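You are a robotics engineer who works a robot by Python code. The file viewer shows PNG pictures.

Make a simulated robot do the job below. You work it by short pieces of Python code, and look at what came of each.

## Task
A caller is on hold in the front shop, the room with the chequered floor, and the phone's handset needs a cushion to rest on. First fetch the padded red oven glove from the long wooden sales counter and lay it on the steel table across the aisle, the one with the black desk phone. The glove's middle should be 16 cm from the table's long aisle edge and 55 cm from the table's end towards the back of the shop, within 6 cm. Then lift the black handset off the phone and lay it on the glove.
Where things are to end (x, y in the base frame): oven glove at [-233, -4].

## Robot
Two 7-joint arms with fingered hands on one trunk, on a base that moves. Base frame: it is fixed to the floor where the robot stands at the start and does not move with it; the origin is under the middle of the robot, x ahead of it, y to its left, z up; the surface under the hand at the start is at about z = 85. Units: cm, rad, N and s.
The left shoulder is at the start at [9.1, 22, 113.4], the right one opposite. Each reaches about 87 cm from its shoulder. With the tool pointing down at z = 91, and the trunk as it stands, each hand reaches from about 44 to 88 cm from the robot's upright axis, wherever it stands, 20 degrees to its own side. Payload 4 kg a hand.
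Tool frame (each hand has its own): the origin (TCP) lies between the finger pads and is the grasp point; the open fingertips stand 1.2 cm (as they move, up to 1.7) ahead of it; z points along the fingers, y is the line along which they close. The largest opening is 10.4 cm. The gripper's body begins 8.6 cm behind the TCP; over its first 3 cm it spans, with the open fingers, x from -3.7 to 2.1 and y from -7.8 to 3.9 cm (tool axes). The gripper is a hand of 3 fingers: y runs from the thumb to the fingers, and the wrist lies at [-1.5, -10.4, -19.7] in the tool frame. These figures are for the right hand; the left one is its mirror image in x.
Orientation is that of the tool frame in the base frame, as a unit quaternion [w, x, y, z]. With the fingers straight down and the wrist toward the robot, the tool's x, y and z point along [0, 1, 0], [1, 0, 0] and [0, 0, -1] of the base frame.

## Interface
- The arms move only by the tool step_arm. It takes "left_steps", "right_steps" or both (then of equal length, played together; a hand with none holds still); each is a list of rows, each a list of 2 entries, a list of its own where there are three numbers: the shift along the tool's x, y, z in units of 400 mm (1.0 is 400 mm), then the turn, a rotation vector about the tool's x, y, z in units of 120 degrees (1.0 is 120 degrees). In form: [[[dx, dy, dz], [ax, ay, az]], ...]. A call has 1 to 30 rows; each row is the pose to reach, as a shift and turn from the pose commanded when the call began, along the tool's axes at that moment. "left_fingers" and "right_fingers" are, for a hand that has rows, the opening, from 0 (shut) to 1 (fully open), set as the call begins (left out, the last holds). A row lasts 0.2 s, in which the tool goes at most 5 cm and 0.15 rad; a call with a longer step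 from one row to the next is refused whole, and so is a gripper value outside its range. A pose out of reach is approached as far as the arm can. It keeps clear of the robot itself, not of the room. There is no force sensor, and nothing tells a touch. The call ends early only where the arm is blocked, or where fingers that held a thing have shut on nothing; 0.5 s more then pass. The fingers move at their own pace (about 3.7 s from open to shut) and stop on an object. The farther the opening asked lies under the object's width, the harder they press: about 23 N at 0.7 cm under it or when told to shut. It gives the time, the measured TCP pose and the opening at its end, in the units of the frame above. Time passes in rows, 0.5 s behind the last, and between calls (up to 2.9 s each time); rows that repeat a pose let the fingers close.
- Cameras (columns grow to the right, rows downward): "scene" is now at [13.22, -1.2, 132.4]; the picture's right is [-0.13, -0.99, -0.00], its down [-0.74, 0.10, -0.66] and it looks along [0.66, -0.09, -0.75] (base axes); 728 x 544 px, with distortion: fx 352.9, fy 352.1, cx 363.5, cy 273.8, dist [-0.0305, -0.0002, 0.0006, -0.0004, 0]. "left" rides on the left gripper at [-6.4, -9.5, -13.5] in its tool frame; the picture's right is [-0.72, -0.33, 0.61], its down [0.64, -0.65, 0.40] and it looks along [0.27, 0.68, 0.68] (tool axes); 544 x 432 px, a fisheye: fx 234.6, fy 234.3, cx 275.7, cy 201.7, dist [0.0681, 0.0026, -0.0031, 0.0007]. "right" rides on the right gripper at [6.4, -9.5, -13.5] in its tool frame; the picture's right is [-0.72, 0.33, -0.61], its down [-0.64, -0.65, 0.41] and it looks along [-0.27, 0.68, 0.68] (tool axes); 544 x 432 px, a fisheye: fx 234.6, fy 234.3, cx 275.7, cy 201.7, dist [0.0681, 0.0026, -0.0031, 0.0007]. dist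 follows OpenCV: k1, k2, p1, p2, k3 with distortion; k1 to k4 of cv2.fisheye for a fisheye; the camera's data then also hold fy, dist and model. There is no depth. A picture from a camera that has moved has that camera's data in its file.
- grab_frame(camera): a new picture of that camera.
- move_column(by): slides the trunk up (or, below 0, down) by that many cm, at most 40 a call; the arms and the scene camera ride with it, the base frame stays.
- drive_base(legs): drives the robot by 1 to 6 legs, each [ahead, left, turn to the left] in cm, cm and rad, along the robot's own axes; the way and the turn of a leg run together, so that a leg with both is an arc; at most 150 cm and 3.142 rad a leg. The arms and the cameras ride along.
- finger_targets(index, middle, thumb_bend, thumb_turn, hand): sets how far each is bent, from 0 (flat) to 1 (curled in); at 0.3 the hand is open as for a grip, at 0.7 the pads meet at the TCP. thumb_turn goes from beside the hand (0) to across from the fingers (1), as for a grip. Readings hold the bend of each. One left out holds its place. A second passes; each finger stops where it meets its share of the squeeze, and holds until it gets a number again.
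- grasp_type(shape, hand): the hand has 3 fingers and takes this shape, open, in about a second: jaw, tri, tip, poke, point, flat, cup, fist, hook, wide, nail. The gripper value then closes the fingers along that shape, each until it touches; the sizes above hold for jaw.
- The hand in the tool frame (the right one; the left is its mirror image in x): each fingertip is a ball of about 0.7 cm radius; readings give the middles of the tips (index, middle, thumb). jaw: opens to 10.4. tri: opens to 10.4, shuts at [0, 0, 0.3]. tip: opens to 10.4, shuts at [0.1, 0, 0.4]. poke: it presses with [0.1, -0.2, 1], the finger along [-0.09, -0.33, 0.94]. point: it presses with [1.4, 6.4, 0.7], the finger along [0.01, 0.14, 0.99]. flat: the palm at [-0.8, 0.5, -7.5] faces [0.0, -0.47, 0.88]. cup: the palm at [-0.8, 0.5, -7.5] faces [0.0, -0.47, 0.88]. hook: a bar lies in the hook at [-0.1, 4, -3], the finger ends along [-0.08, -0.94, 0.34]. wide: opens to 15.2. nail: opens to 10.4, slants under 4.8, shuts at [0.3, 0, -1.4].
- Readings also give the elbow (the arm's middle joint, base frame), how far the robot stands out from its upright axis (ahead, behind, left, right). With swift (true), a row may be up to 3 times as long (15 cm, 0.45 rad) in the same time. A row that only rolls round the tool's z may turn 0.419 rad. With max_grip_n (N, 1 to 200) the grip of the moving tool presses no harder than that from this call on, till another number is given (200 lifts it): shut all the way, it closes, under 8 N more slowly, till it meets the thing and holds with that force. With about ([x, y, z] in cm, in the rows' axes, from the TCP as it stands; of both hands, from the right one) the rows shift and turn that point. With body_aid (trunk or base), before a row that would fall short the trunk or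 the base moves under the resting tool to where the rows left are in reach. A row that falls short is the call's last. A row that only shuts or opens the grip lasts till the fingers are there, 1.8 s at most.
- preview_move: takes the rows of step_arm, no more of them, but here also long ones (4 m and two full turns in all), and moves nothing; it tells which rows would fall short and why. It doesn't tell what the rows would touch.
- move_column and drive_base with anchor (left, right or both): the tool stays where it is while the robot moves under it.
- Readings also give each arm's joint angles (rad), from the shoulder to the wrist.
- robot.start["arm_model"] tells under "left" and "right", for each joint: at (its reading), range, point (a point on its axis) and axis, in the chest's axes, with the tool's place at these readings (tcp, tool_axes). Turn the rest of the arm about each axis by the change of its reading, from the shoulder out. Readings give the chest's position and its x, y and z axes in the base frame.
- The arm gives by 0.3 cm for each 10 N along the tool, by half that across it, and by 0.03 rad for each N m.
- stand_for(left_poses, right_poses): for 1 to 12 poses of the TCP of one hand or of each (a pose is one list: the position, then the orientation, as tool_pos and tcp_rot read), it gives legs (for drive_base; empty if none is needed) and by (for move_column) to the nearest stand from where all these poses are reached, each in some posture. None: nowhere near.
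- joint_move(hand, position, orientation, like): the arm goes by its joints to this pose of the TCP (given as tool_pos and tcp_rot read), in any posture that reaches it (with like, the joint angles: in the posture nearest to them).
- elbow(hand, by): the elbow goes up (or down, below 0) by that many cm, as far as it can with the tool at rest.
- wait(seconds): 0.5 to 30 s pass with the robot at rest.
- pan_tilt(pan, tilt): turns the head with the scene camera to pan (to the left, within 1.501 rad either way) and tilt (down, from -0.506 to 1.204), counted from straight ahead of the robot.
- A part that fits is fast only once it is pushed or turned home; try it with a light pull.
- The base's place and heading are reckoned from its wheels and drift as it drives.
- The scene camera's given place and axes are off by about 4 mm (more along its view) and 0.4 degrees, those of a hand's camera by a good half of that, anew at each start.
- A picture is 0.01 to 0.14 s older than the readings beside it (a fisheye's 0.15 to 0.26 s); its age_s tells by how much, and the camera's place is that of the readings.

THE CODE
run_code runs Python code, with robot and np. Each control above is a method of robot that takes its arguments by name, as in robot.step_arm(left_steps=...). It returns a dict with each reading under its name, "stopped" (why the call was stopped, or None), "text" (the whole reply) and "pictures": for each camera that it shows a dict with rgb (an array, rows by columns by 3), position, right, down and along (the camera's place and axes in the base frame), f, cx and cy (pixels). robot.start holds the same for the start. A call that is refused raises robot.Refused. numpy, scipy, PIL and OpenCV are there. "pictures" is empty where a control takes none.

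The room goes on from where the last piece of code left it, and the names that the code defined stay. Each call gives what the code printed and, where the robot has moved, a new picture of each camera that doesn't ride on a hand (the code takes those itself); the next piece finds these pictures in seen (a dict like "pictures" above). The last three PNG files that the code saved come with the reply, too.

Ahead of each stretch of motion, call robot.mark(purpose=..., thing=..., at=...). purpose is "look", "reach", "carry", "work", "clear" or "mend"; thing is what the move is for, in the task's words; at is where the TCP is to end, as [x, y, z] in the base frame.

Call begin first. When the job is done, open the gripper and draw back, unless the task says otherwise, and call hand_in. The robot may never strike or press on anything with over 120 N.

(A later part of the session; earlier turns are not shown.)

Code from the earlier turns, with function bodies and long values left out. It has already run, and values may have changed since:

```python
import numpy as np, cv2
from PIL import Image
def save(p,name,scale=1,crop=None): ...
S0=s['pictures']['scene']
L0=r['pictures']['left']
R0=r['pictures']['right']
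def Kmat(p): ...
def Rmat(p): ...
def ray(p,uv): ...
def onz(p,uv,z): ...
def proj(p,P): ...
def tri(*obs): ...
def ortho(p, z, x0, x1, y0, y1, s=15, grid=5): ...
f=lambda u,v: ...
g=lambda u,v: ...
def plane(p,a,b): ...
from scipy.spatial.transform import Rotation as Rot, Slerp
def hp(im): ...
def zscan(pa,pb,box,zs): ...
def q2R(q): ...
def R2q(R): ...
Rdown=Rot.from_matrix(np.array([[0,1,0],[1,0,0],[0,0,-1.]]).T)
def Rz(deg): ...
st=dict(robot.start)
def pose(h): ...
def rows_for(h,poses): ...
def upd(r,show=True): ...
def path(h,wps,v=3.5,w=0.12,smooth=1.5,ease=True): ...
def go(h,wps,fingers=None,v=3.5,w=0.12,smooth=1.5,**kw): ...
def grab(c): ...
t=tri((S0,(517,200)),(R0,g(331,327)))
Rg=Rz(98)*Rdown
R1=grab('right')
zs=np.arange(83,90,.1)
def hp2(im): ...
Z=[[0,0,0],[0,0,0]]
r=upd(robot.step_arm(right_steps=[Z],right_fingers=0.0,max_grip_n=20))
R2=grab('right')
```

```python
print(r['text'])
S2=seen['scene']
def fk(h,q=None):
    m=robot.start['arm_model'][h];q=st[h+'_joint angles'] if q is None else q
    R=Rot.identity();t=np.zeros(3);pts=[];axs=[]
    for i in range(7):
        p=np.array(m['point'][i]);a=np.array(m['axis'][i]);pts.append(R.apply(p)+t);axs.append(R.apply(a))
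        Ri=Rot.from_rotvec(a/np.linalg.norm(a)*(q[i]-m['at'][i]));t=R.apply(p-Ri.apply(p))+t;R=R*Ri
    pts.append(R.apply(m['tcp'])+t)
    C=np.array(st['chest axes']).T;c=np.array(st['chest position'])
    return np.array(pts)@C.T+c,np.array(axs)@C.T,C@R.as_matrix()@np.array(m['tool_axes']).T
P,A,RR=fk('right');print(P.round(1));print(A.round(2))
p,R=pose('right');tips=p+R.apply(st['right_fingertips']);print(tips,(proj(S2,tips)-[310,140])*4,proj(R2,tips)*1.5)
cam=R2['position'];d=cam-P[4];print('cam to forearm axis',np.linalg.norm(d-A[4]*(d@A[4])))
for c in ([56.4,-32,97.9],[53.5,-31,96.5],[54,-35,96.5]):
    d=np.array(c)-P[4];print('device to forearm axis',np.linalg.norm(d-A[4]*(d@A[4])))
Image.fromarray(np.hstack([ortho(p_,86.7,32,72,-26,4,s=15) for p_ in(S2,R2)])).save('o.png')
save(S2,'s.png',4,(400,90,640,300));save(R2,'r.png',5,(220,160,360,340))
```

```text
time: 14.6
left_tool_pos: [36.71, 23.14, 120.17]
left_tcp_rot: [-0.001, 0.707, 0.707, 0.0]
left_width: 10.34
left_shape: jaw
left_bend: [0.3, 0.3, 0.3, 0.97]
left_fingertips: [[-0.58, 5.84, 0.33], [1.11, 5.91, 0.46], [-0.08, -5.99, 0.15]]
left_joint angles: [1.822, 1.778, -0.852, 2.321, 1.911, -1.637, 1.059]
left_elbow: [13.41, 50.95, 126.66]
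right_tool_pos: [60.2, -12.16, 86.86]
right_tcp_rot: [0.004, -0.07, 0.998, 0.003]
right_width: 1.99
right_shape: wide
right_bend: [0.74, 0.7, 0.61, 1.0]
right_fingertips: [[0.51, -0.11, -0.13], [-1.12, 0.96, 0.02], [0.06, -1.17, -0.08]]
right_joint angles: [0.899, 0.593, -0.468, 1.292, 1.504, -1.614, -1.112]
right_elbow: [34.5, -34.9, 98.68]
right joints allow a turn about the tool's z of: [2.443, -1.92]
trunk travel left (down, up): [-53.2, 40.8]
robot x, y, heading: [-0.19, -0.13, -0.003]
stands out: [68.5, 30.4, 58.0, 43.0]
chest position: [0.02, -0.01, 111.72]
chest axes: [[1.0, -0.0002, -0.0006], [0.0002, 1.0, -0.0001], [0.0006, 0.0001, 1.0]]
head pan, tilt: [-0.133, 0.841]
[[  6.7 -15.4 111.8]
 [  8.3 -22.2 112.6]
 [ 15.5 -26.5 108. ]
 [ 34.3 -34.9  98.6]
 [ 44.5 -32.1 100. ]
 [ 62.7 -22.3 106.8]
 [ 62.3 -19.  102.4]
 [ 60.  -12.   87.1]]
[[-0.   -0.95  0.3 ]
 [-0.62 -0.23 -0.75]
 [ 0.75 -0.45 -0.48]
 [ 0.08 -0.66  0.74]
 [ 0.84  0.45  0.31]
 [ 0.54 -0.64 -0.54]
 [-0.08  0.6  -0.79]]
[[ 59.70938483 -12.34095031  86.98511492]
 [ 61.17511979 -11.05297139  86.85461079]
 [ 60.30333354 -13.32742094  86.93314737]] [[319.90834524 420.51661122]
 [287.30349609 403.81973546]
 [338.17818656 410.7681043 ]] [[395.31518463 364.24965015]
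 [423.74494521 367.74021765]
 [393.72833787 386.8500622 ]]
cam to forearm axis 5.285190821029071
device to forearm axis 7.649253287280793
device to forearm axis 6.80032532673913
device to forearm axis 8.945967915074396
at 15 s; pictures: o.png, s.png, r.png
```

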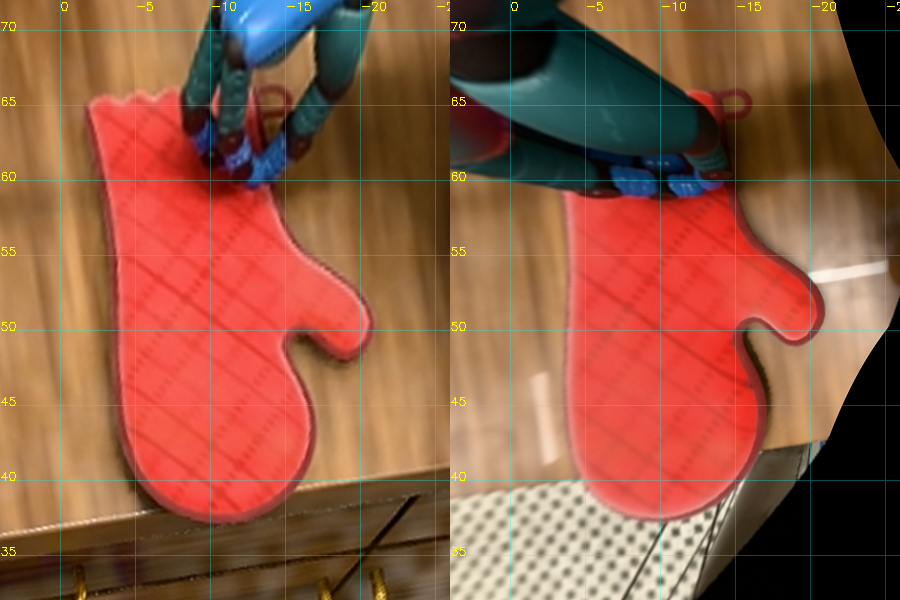

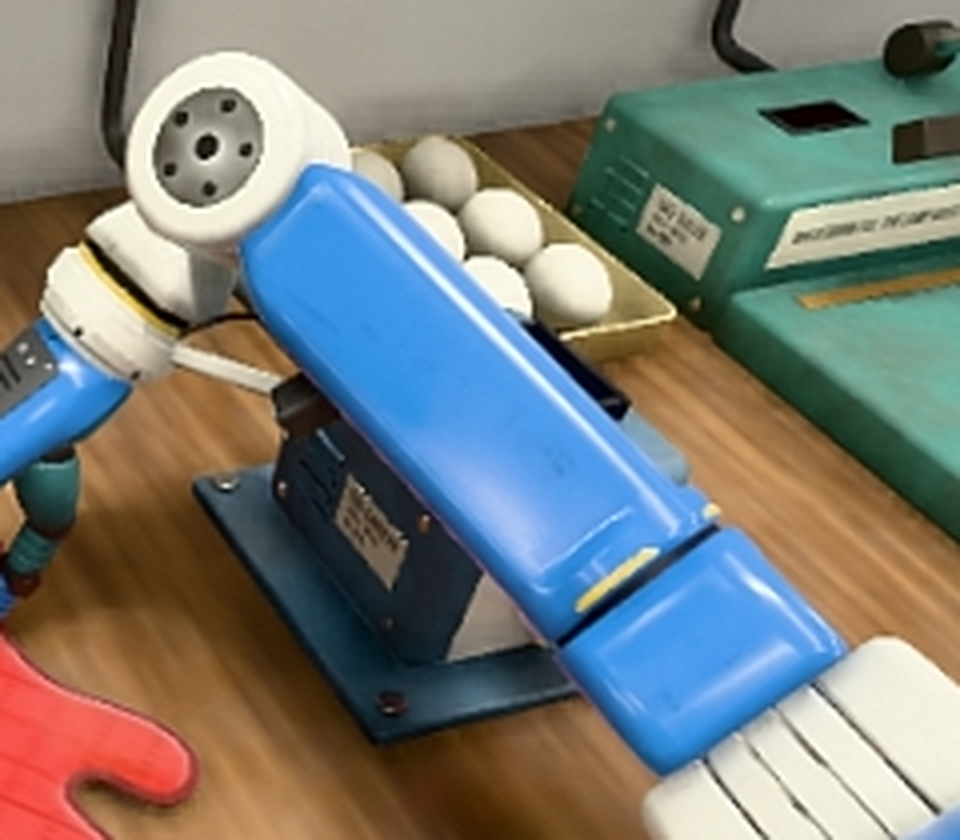

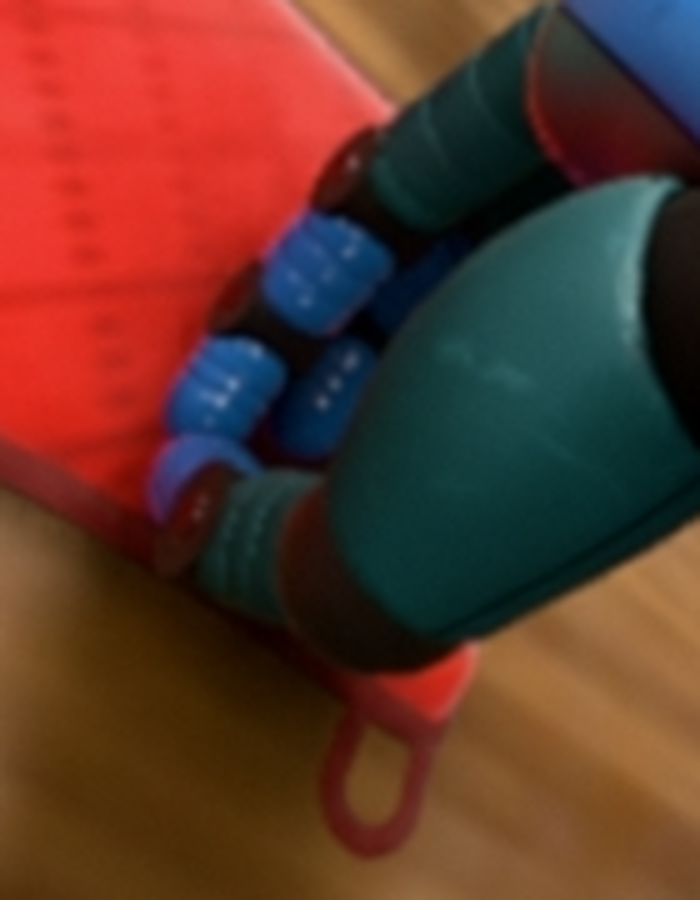

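```python
L2=grab('left');save(L2,'l.png',1.5)
zs=np.arange(84,91,.1)
for box in[(40,45,-14,-7),(45,50,-13,-9),(45,50,-9,-5),(50,56,-14,-9),(50,56,-9,-5)]:
    c=[np.corrcoef(hp2(ortho(R2,z,*box,s=15,grid=0)).ravel(),hp2(ortho(S2,z,*box,s=15,grid=0)).ravel())[0,1] for z in zs]
    print(box,zs[np.argmax(c)].round(1),np.max(c).round(2))
a=Image.fromarray(S0['rgb']).crop((330,195,480,345)).resize((750,750),Image.LANCZOS)
b=Image.fromarray(S2['rgb']).crop((315,210,465,360)).resize((750,750),Image.LANCZOS)
Image.fromarray(np.hstack([a,b])).save('s.png')
for yaw in (98,85,75):
  for tilt in (0,):
    print(yaw,robot.preview_move(right_steps=rows_for('right',[([57,-9,91],Rz(yaw)*Rdown),([57,-9,85.5],Rz(yaw)*Rdown)]))['text'])
```

```text
(40, 45, -14, -7) 87.4 0.62
(45, 50, -13, -9) 87.1 0.89
(45, 50, -9, -5) 87.3 0.63
(50, 56, -14, -9) 87.1 0.9
(50, 56, -9, -5) 87.2 0.74
98 every row is in reach
right fingertips at the last pose, as now bent (base frame): [[56.6, -9.3, 84.9], [58.0, -7.9, 84.8], [57.1, -10.1, 84.9]]
85 every row is in reach
right fingertips at the last pose, as now bent (base frame): [[56.5, -9.2, 84.9], [58.2, -8.1, 84.8], [56.9, -10.1, 84.9]]
75 every row is in reach
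right fingertips at the last pose, as now bent (base frame): [[56.5, -9.1, 84.9], [58.4, -8.3, 84.8], [56.7, -10.0, 84.9]]
at 15 s; pictures: scene, l.png, s.png
```

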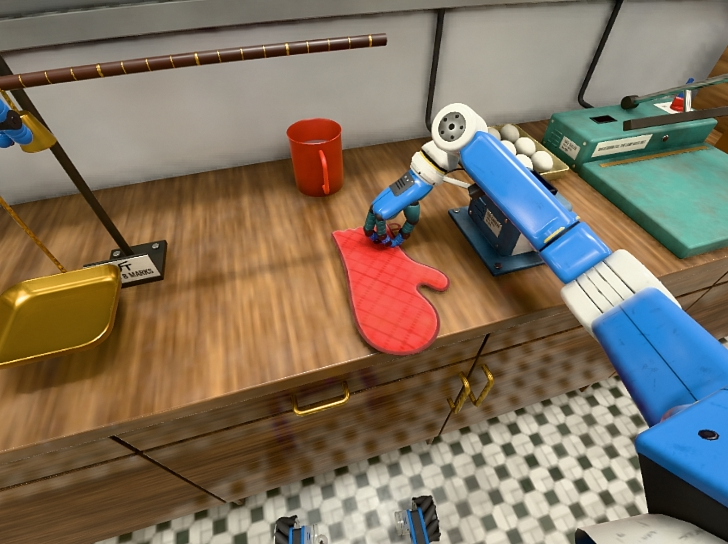

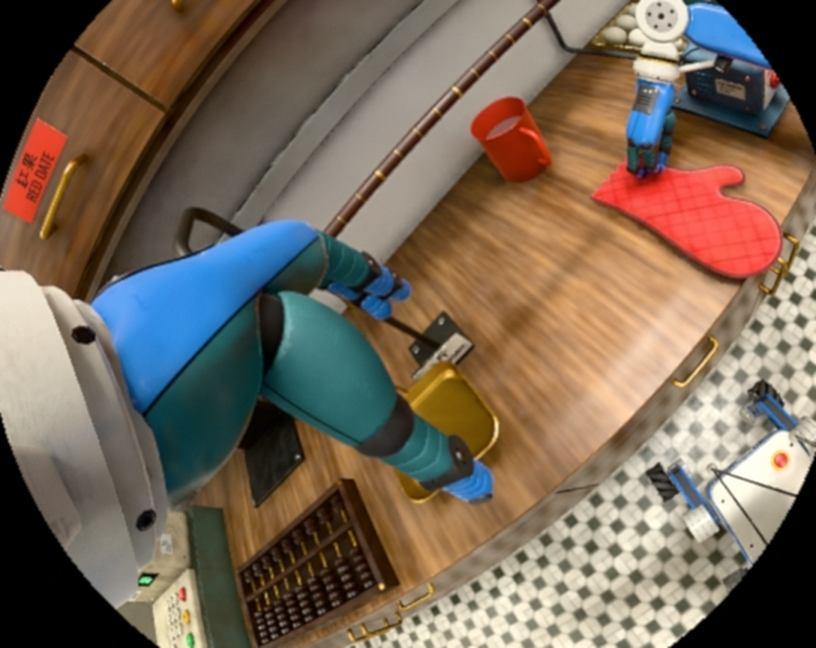

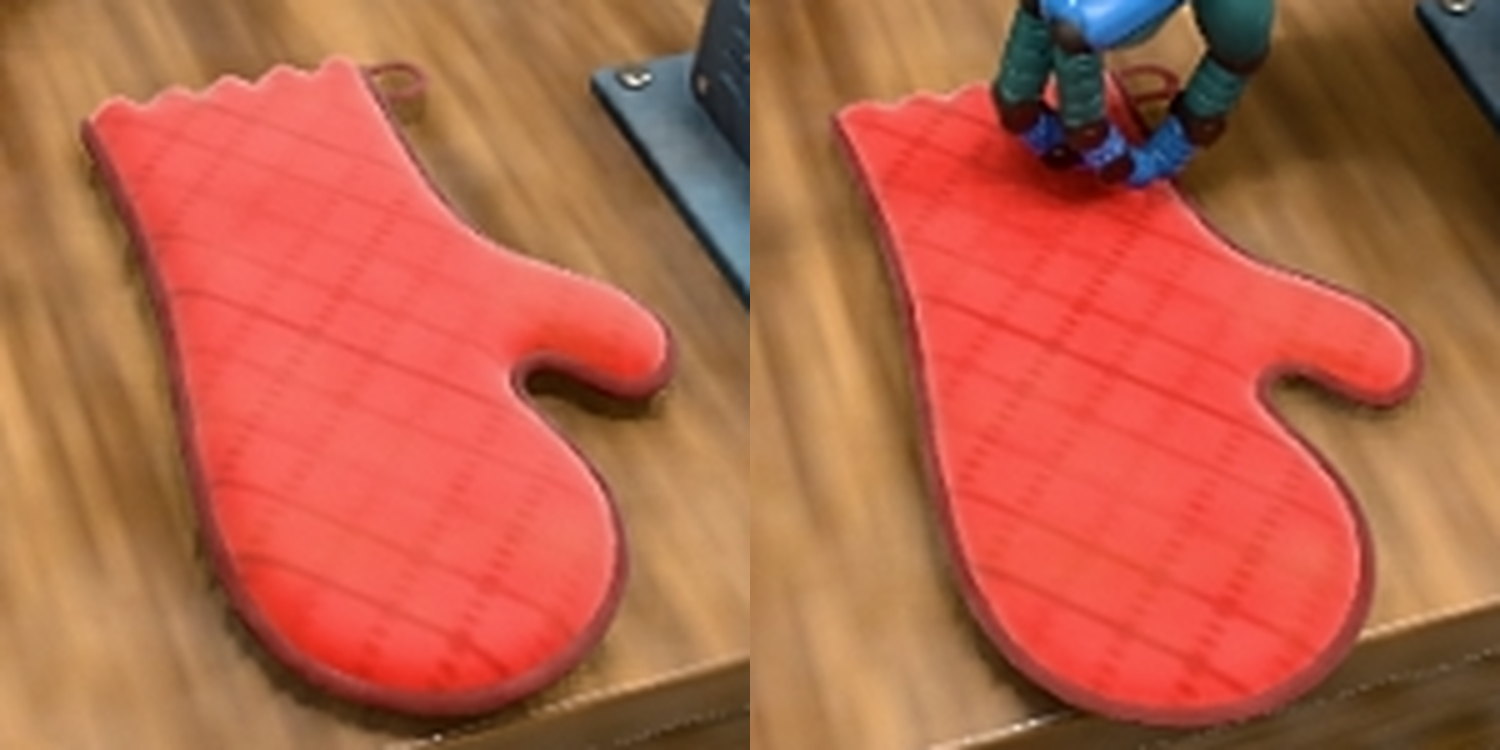

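```python
robot.mark(purpose='mend',thing='red oven glove',at=[57.6,-8.9,85.6])
r=go('right',[([60.2,-12,91],Rg),([57.6,-8.9,91],Rg)],fingers=0.93,v=2.0,smooth=.8)
print([l for l in r['text'].split('\n') if not l.startswith(('left','right_','chest','head'))])
r=upd(robot.elbow(hand='right',by=7))
print(st['right_fingertips'],st['right_bend'])
R3=grab('right');S3=grab('scene')
Image.fromarray(np.hstack([ortho(p_,86.7,32,72,-26,4,s=15) for p_ in(S3,R3)])).save('o.png');save(R3,'r.png',1.5)
```

```text
stopped None t 16.2 base [-0.19, -0.1, -0.003] chest [0.26, 0.02, 111.7] out [66.2, 30.4, 58.1, 42.6]
left [36.82, 23.24, 120.05] [-0.001, 0.707, 0.707, 0.0] w 10.34 elbow [13.41, 50.95, 126.66] [1.824, 1.78, -0.85, 2.321, 1.913, -1.637, 1.059]
right [57.58, -8.87, 90.31] [-0.002, -0.069, 0.998, -0.003] w 14.15 elbow [34.74, -34.69, 98.77] [0.915, 0.586, -0.466, 1.445, 1.506, -1.644, -0.934]
['time: 16.2', "right joints allow a turn about the tool's z of: [2.094, -2.094]", 'trunk travel left (down, up): [-53.2, 40.8]', 'robot x, y, heading: [-0.19, -0.1, -0.003]', 'stands out: [66.2, 30.4, 58.1, 42.6]']
stopped None t 17.2 base [-0.19, -0.1, -0.003] chest [0.41, 0.14, 111.42] out [66.2, 30.4, 58.1, 46.4]
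left [36.82, 23.23, 120.02] [-0.001, 0.707, 0.707, 0.0] w 10.34 elbow [13.72, 50.86, 126.41] [1.824, 1.778, -0.85, 2.32, 1.913, -1.641, 1.059]
right [57.58, -8.85, 90.28] [-0.002, -0.069, 0.998, -0.005] w 14.15 elbow [35.51, -38.4, 105.66] [1.093, 0.808, -0.855, 1.454, 1.819, -1.368, -0.955]
[[0.57, 7.68, -1.0], [-1.11, 7.73, -0.92], [0.09, -7.92, -0.99]] [0.18, 0.19, 0.0, 1.0]
at 17 s; pictures: scene, o.png, r.png
```

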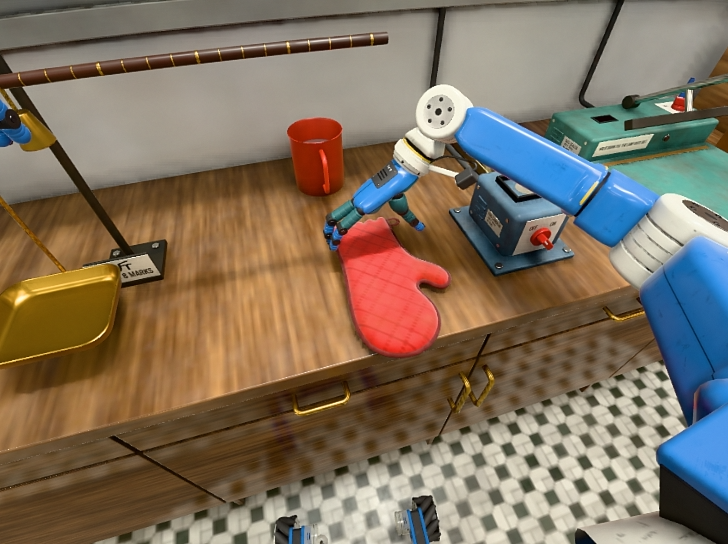

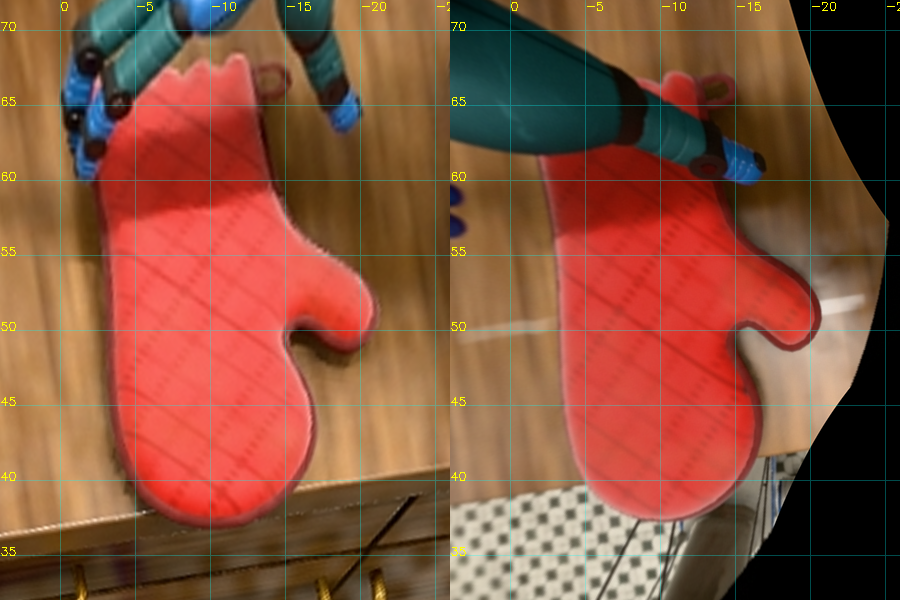

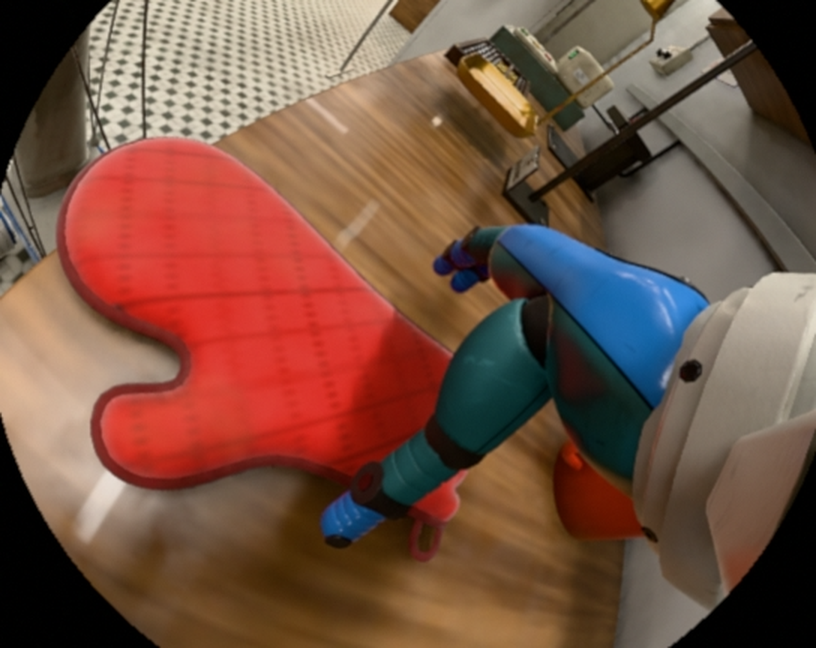

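```python
def tipsb(h='right'):
    p,R=pose(h);return (p+R.apply(st[h+'_fingertips'])).round(2)
r=go('right',[([57.6,-8.75,85.7],Rg)],fingers=0.85,v=1.8)
print(st['right_fingertips'],st['right_bend']);print(tipsb())
R4=grab('right');save(R4,'r.png',1.5);save(grab('scene'),'s.png',4,(290,160,490,370))
```

```text
stopped None t 18.7 base [-0.19, -0.1, -0.003] chest [0.44, 0.16, 111.43] out [66.3, 30.4, 58.1, 46.1]
left [36.83, 23.27, 120.0] [-0.001, 0.707, 0.707, -0.001] w 10.34 elbow [13.72, 50.86, 126.41] [1.824, 1.778, -0.85, 2.318, 1.913, -1.641, 1.059]
right [57.7, -8.79, 85.72] [-0.004, -0.07, 0.998, 0.003] w 13.15 elbow [34.7, -38.55, 103.11] [1.021, 0.777, -0.866, 1.428, 1.784, -1.319, -1.018]
[[0.57, 7.17, -0.64], [-1.1, 7.17, -0.37], [-0.06, -7.15, -0.67]] [0.22, 0.23, 0.0, 1.0]
[[ 56.14  -1.77  86.41]
 [ 57.79  -1.54  86.13]
 [ 58.76 -15.87  86.34]]
at 19 s; pictures: scene, r.png, s.png
```

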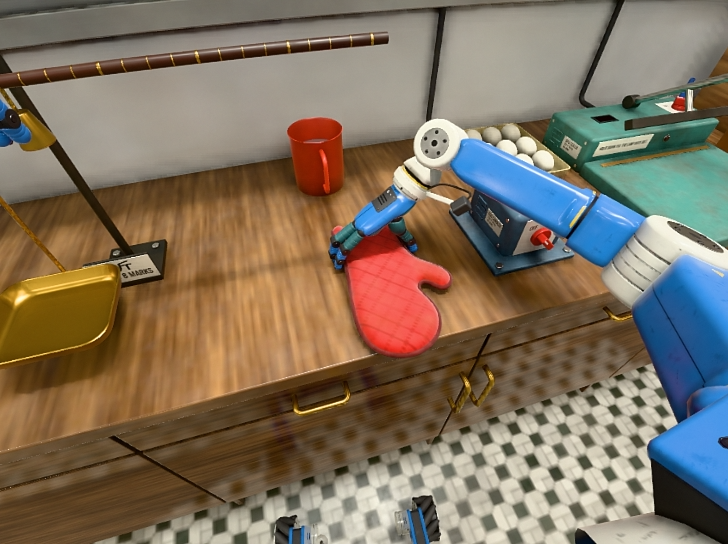

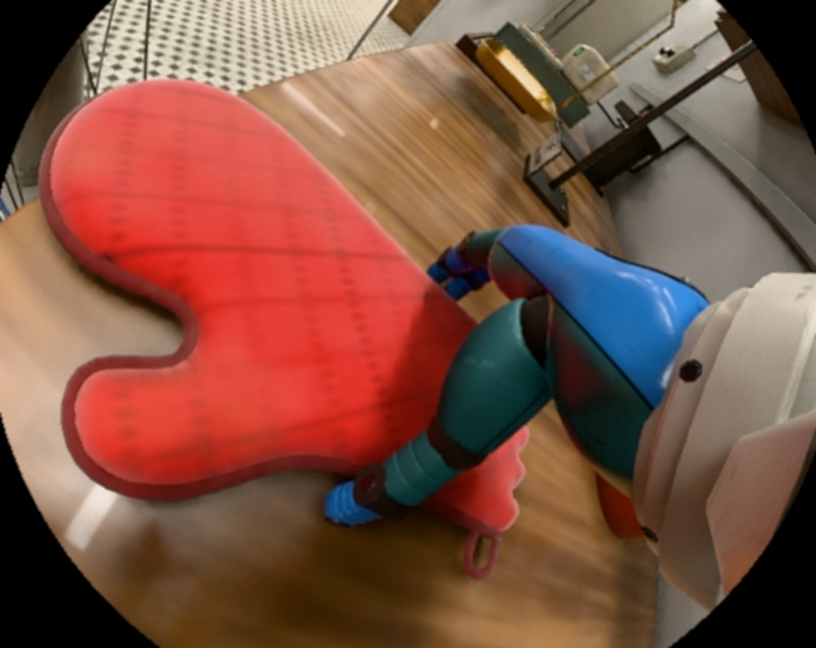

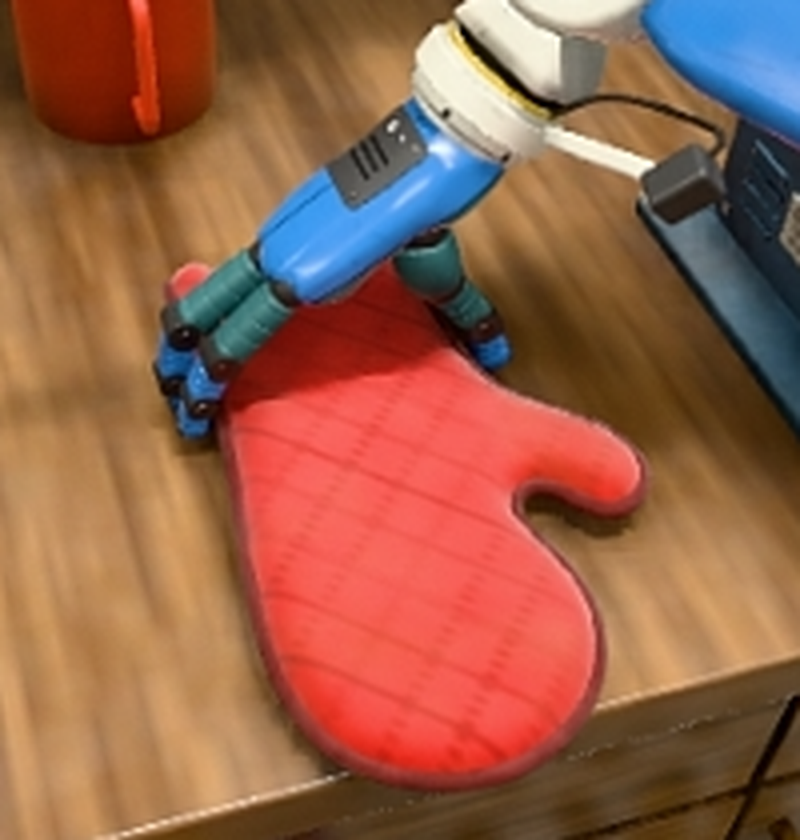

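```python
r=upd(robot.step_arm(right_steps=[Z],right_fingers=0.62,max_grip_n=10))
print(st['right_fingertips'],st['right_bend']);print(tipsb())
R5=grab('right');save(R5,'r.png',1.5);save(grab('scene'),'s.png',4,(290,160,490,370))
```

```text
stopped None t 19.8 base [-0.19, -0.1, -0.003] chest [0.4, 0.14, 111.43] out [66.2, 30.4, 58.1, 46.2]
left [36.76, 23.29, 120.04] [-0.001, 0.707, 0.707, 0.0] w 10.34 elbow [13.72, 50.86, 126.41] [1.824, 1.778, -0.85, 2.32, 1.913, -1.641, 1.059]
right [57.67, -8.83, 85.77] [-0.003, -0.069, 0.998, 0.002] w 12.36 elbow [35.0, -38.54, 103.39] [1.021, 0.777, -0.866, 1.428, 1.784, -1.319, -1.016]
[[0.64, 6.71, -0.32], [-1.09, 6.56, 0.03], [-0.01, -6.54, -0.21]] [0.26, 0.27, 0.04, 1.0]
[[ 56.11  -2.27  86.12]
 [ 57.85  -2.18  85.76]
 [ 58.58 -15.31  85.95]]
at 20 s; pictures: scene, r.png, s.png
```

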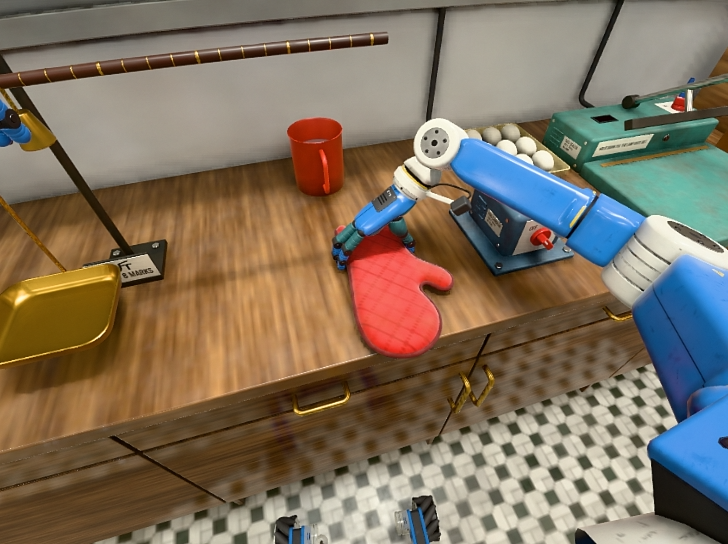

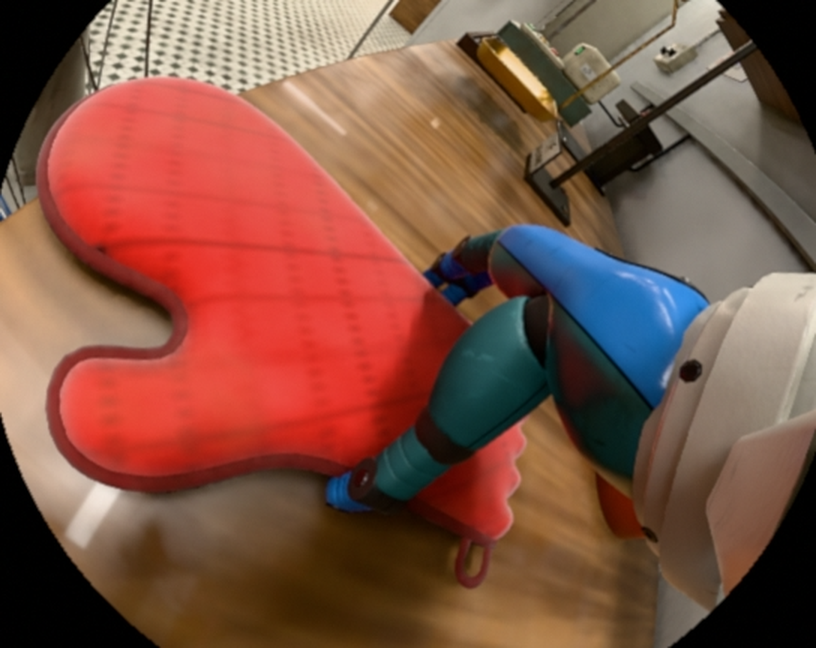

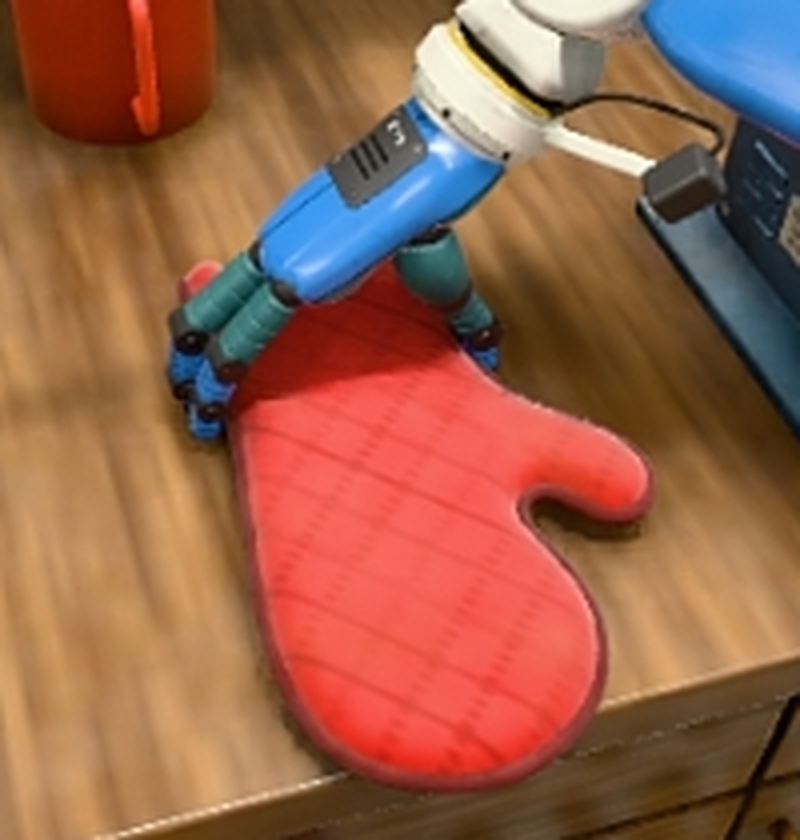

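```python
robot.mark(purpose='carry',thing='red oven glove',at=[-233,-4,90])
r=go('right',[([57.6,-8.8,91],Rg)],v=1.2)
print(st['right_fingertips'],st['right_bend']);print(tipsb())
R6=grab('right');save(R6,'r.png',1.5);save(grab('scene'),'s.png',4,(290,160,490,370));save(grab('left'),'l.png',4,(370,30,544,220))
```

```text
stopped None t 21.7 base [-0.19, -0.1, -0.003] chest [0.44, 0.13, 111.41] out [66.0, 30.4, 58.1, 46.7]
left [36.79, 23.27, 120.04] [-0.001, 0.707, 0.707, -0.001] w 10.34 elbow [13.72, 50.86, 126.41] [1.826, 1.778, -0.85, 2.318, 1.913, -1.642, 1.059]
right [57.65, -8.82, 90.94] [0.002, -0.069, 0.998, 0.002] w 11.51 elbow [35.4, -38.78, 105.6] [1.094, 0.82, -0.845, 1.471, 1.829, -1.365, -0.951]
[[0.69, 6.24, 0.07], [-1.12, 6.26, 0.22], [-0.04, -5.91, 0.0]] [0.29, 0.29, 0.38, 0.97]
[[ 56.11  -2.73  90.89]
 [ 57.9   -2.46  90.75]
 [ 58.5  -14.67  90.92]]
at 22 s; pictures: scene, r.png, s.png, l.png
```

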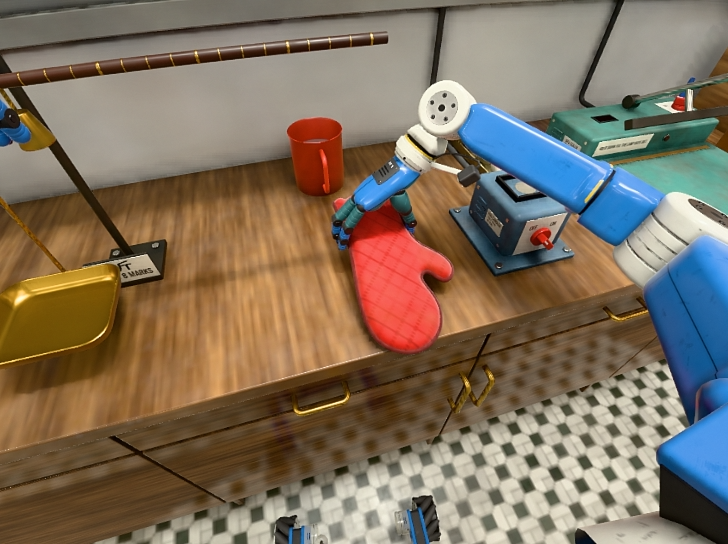

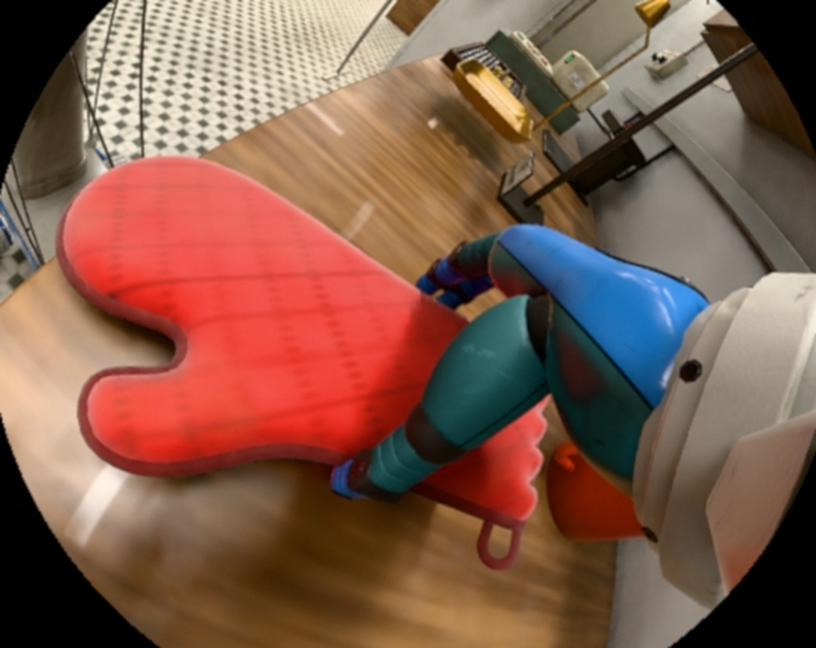

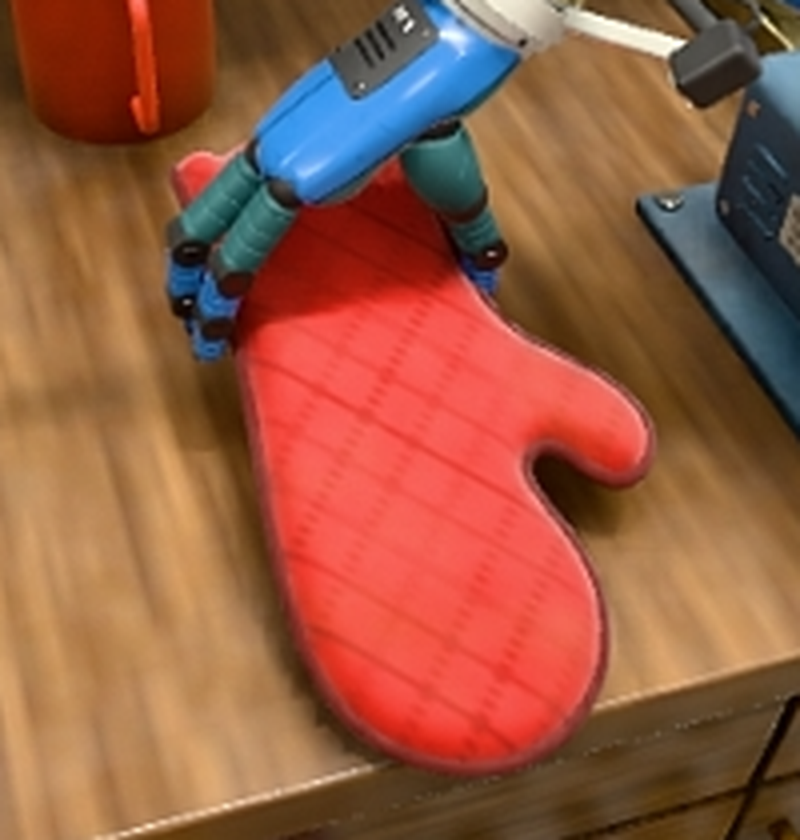

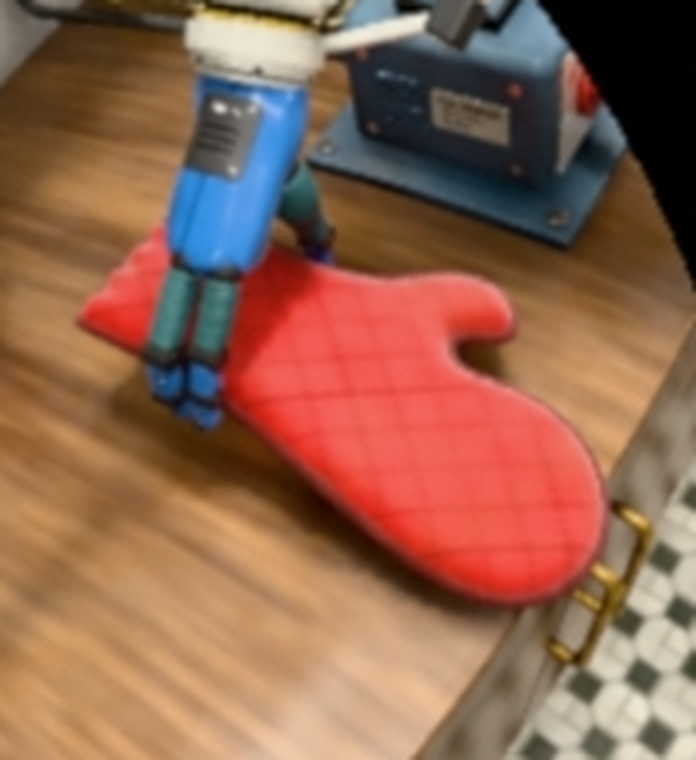

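```python
robot.mark(purpose='mend',thing='red oven glove',at=[50,-9.5,85.7])
r=go('right',[([57.65,-8.82,85.9],Rg)],v=1.8)
r=upd(robot.step_arm(right_steps=[Z],right_fingers=0.88),False);print(st['right_width'])
Rg2=Rz(86)*Rdown
r=go('right',[([57.6,-8.8,90.5],Rg),([49.8,-9.4,90.5],Rg2)],v=2.5,smooth=.8)
R7=grab('right');S7=grab('scene');print(tipsb())
Image.fromarray(np.hstack([ortho(p_,86.6,34,70,-24,2,s=22) for p_ in(S7,R7)])).save('o.png');save(R7,'r.png',1.5)
def redmask(im):
    a=im.astype(int);m=((a[...,0]>1.9*a[...,1])&(a[...,0]>70)&(a[...,2]>0.62*a[...,1])).astype(np.uint8)
    m=cv2.morphologyEx(m,cv2.MORPH_OPEN,np.ones((7,7)));n,l,s_,c=cv2.connectedComponentsWithStats(m);i=1+np.argmax(s_[1:,4]);return l==i,c[i],s_[i]
m,c,s_=redmask(ortho(S0,87,34,76,-30,0,s=15,grid=0));print('centroid at start',76-c[1]/15,-c[0]/15,s_/15)
```

```text
stopped None t 23.1 base [-0.19, -0.1, -0.003] chest [0.13, 0.06, 111.52] out [66.0, 30.4, 58.0, 46.3]
left [36.58, 23.21, 120.05] [-0.001, 0.707, 0.707, 0.0] w 10.34 elbow [13.72, 50.86, 126.41] [1.826, 1.778, -0.85, 2.32, 1.913, -1.641, 1.059]
right [57.51, -8.75, 86.23] [0.0, -0.069, 0.998, 0.0] w 10.8 elbow [35.03, -38.31, 103.23] [1.028, 0.782, -0.869, 1.438, 1.782, -1.316, -1.005]
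13.41
stopped None t 26.1 base [-0.19, -0.1, -0.003] chest [0.18, 0.1, 111.4] out [56.0, 30.4, 58.0, 52.3]
left [36.72, 23.12, 119.97] [-0.001, 0.707, 0.707, 0.0] w 10.34 elbow [13.72, 50.86, 126.41] [1.824, 1.778, -0.85, 2.318, 1.913, -1.641, 1.058]
right [49.74, -9.48, 90.59] [0.002, 0.032, 0.999, 0.0] w 13.4 elbow [30.65, -45.02, 105.45] [0.942, 1.023, -0.813, 1.913, 1.714, -1.178, -0.56]
[[ 49.6   -2.2   91.29]
 [ 51.4   -2.24  91.17]
 [ 49.32 -16.73  91.32]]
centroid at start 54.775835833433334 -13.151694067762712 [5.06666667e+00 5.60000000e+00 1.91333333e+01 3.08666667e+01
 5.55533333e+03]
at 26 s; pictures: scene, o.png, r.png
```

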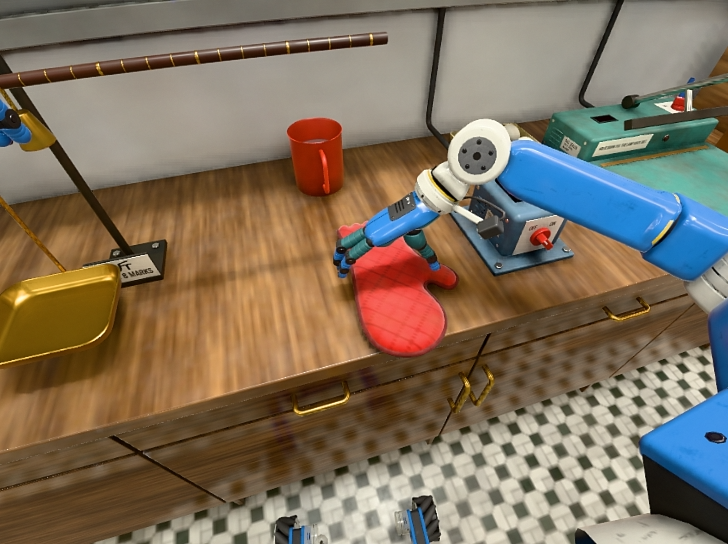

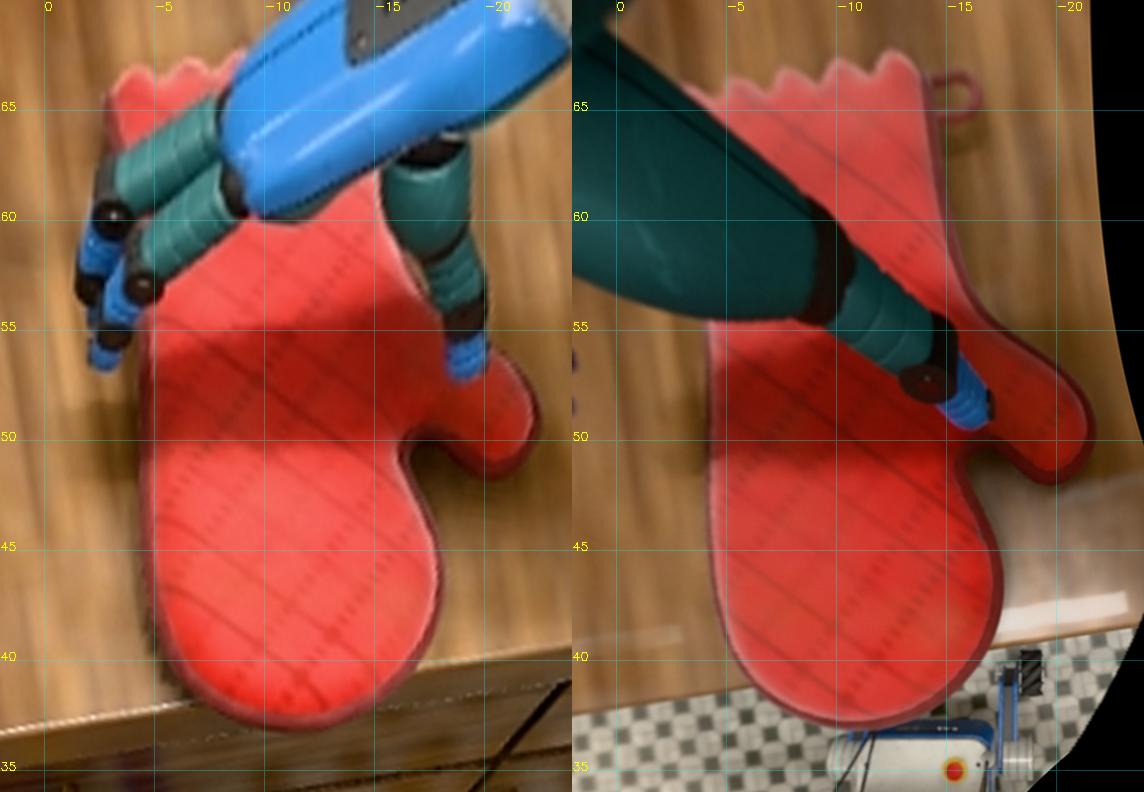

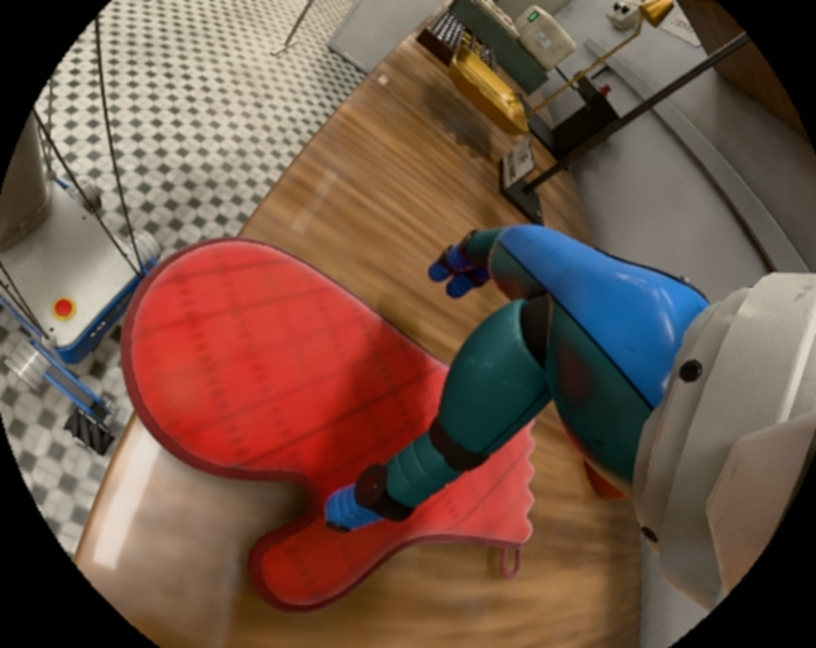

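```python
Rg2=Rz(78)*Rdown
r=go('right',[([49.75,-9.8,89],Rg2),([49.75,-9.8,85.75],Rg2)],v=1.6,smooth=.3)
print(st['right_fingertips'],st['right_bend']);print(tipsb())
R8=grab('right');save(R8,'r.png',1.5);save(grab('scene'),'s.png',4,(290,160,490,370))
```

```text
stopped None t 27.6 base [-0.19, -0.1, -0.003] chest [0.15, 0.07, 111.49] out [55.3, 30.5, 58.1, 52.6]
left [36.53, 23.12, 120.0] [-0.001, 0.707, 0.707, 0.0] w 10.34 elbow [13.72, 50.86, 126.41] [1.822, 1.778, -0.852, 2.32, 1.911, -1.639, 1.058]
right [49.89, -9.75, 86.1] [-0.002, 0.106, 0.994, -0.011] w 13.51 elbow [29.23, -44.99, 103.95] [0.874, 1.021, -0.866, 1.936, 1.56, -1.084, -0.414]
[[0.6, 7.26, -0.7], [-1.2, 7.33, -0.57], [-0.11, -7.5, -0.78]] [0.22, 0.22, 0.0, 1.0]
[[ 50.84  -2.51  86.64]
 [ 52.61  -2.83  86.5 ]
 [ 48.42 -17.09  87.05]]
at 28 s; pictures: scene, r.png, s.png
```

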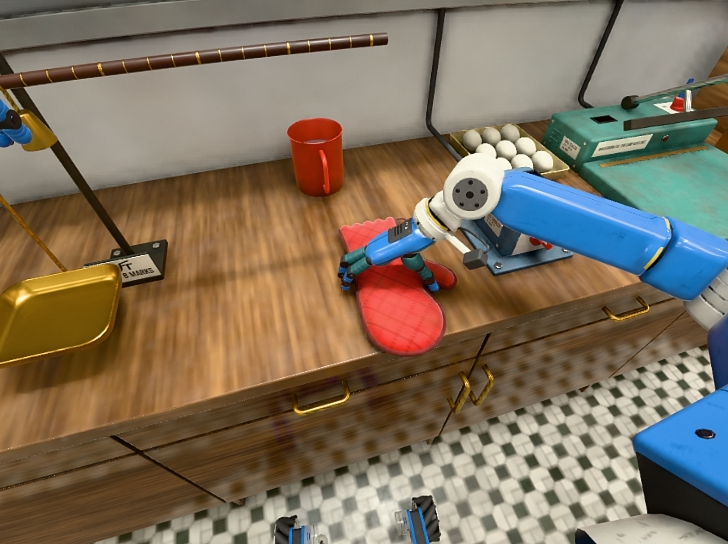

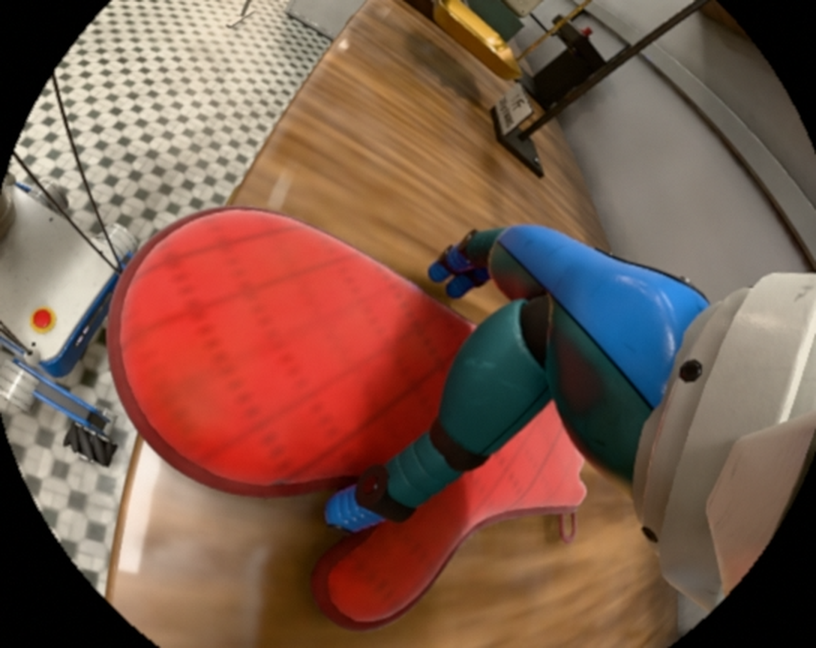

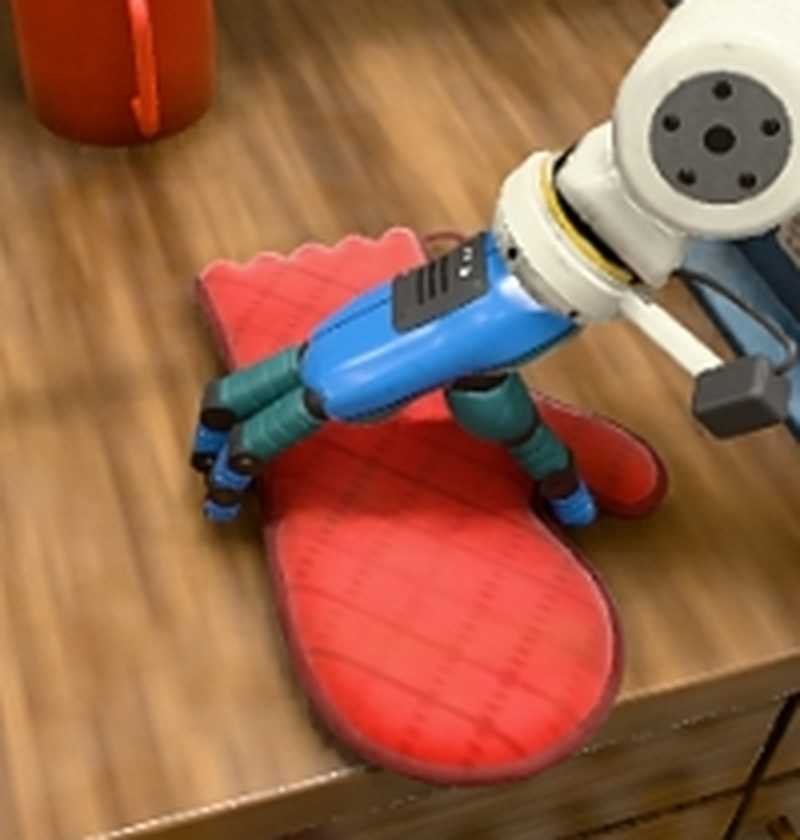

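```python
r=upd(robot.step_arm(right_steps=rows_for('right',[([49.75,-9.95,85.65],Rg2)])),False);print(tipsb())
if tipsb()[:,2].max()<86.8:
    r=upd(robot.step_arm(right_steps=[Z,Z,Z],right_fingers=0.62,max_grip_n=10))
print(st['right_fingertips'],st['right_bend']);print(tipsb())
R8=grab('right');save(R8,'r.png',1.5);save(grab('scene'),'s.png',4,(290,160,490,370))
```

```text
[[ 50.64  -2.74  86.32]
 [ 52.41  -3.03  86.2 ]
 [ 48.31 -17.33  86.31]]
stopped None t 29.8 base [-0.19, -0.1, -0.003] chest [0.01, -0.04, 111.5] out [55.0, 30.4, 58.0, 53.2]
left [36.64, 23.09, 120.08] [-0.001, 0.707, 0.707, 0.0] w 10.34 elbow [13.44, 50.92, 126.38] [1.822, 1.778, -0.852, 2.318, 1.911, -1.639, 1.058]
right [49.72, -10.16, 85.72] [0.001, 0.103, 0.995, 0.009] w 11.95 elbow [28.59, -45.92, 103.37] [0.836, 1.035, -0.846, 1.946, 1.574, -1.045, -0.45]
[[0.62, 5.94, 0.15], [-1.04, 6.46, 0.12], [-0.08, -6.97, -0.4]] [0.31, 0.27, 0.0, 1.0]
[[ 50.33  -4.22  85.68]
 [ 52.06  -4.05  85.72]
 [ 48.37 -17.    85.99]]
at 30 s; pictures: scene, r.png, s.png
```

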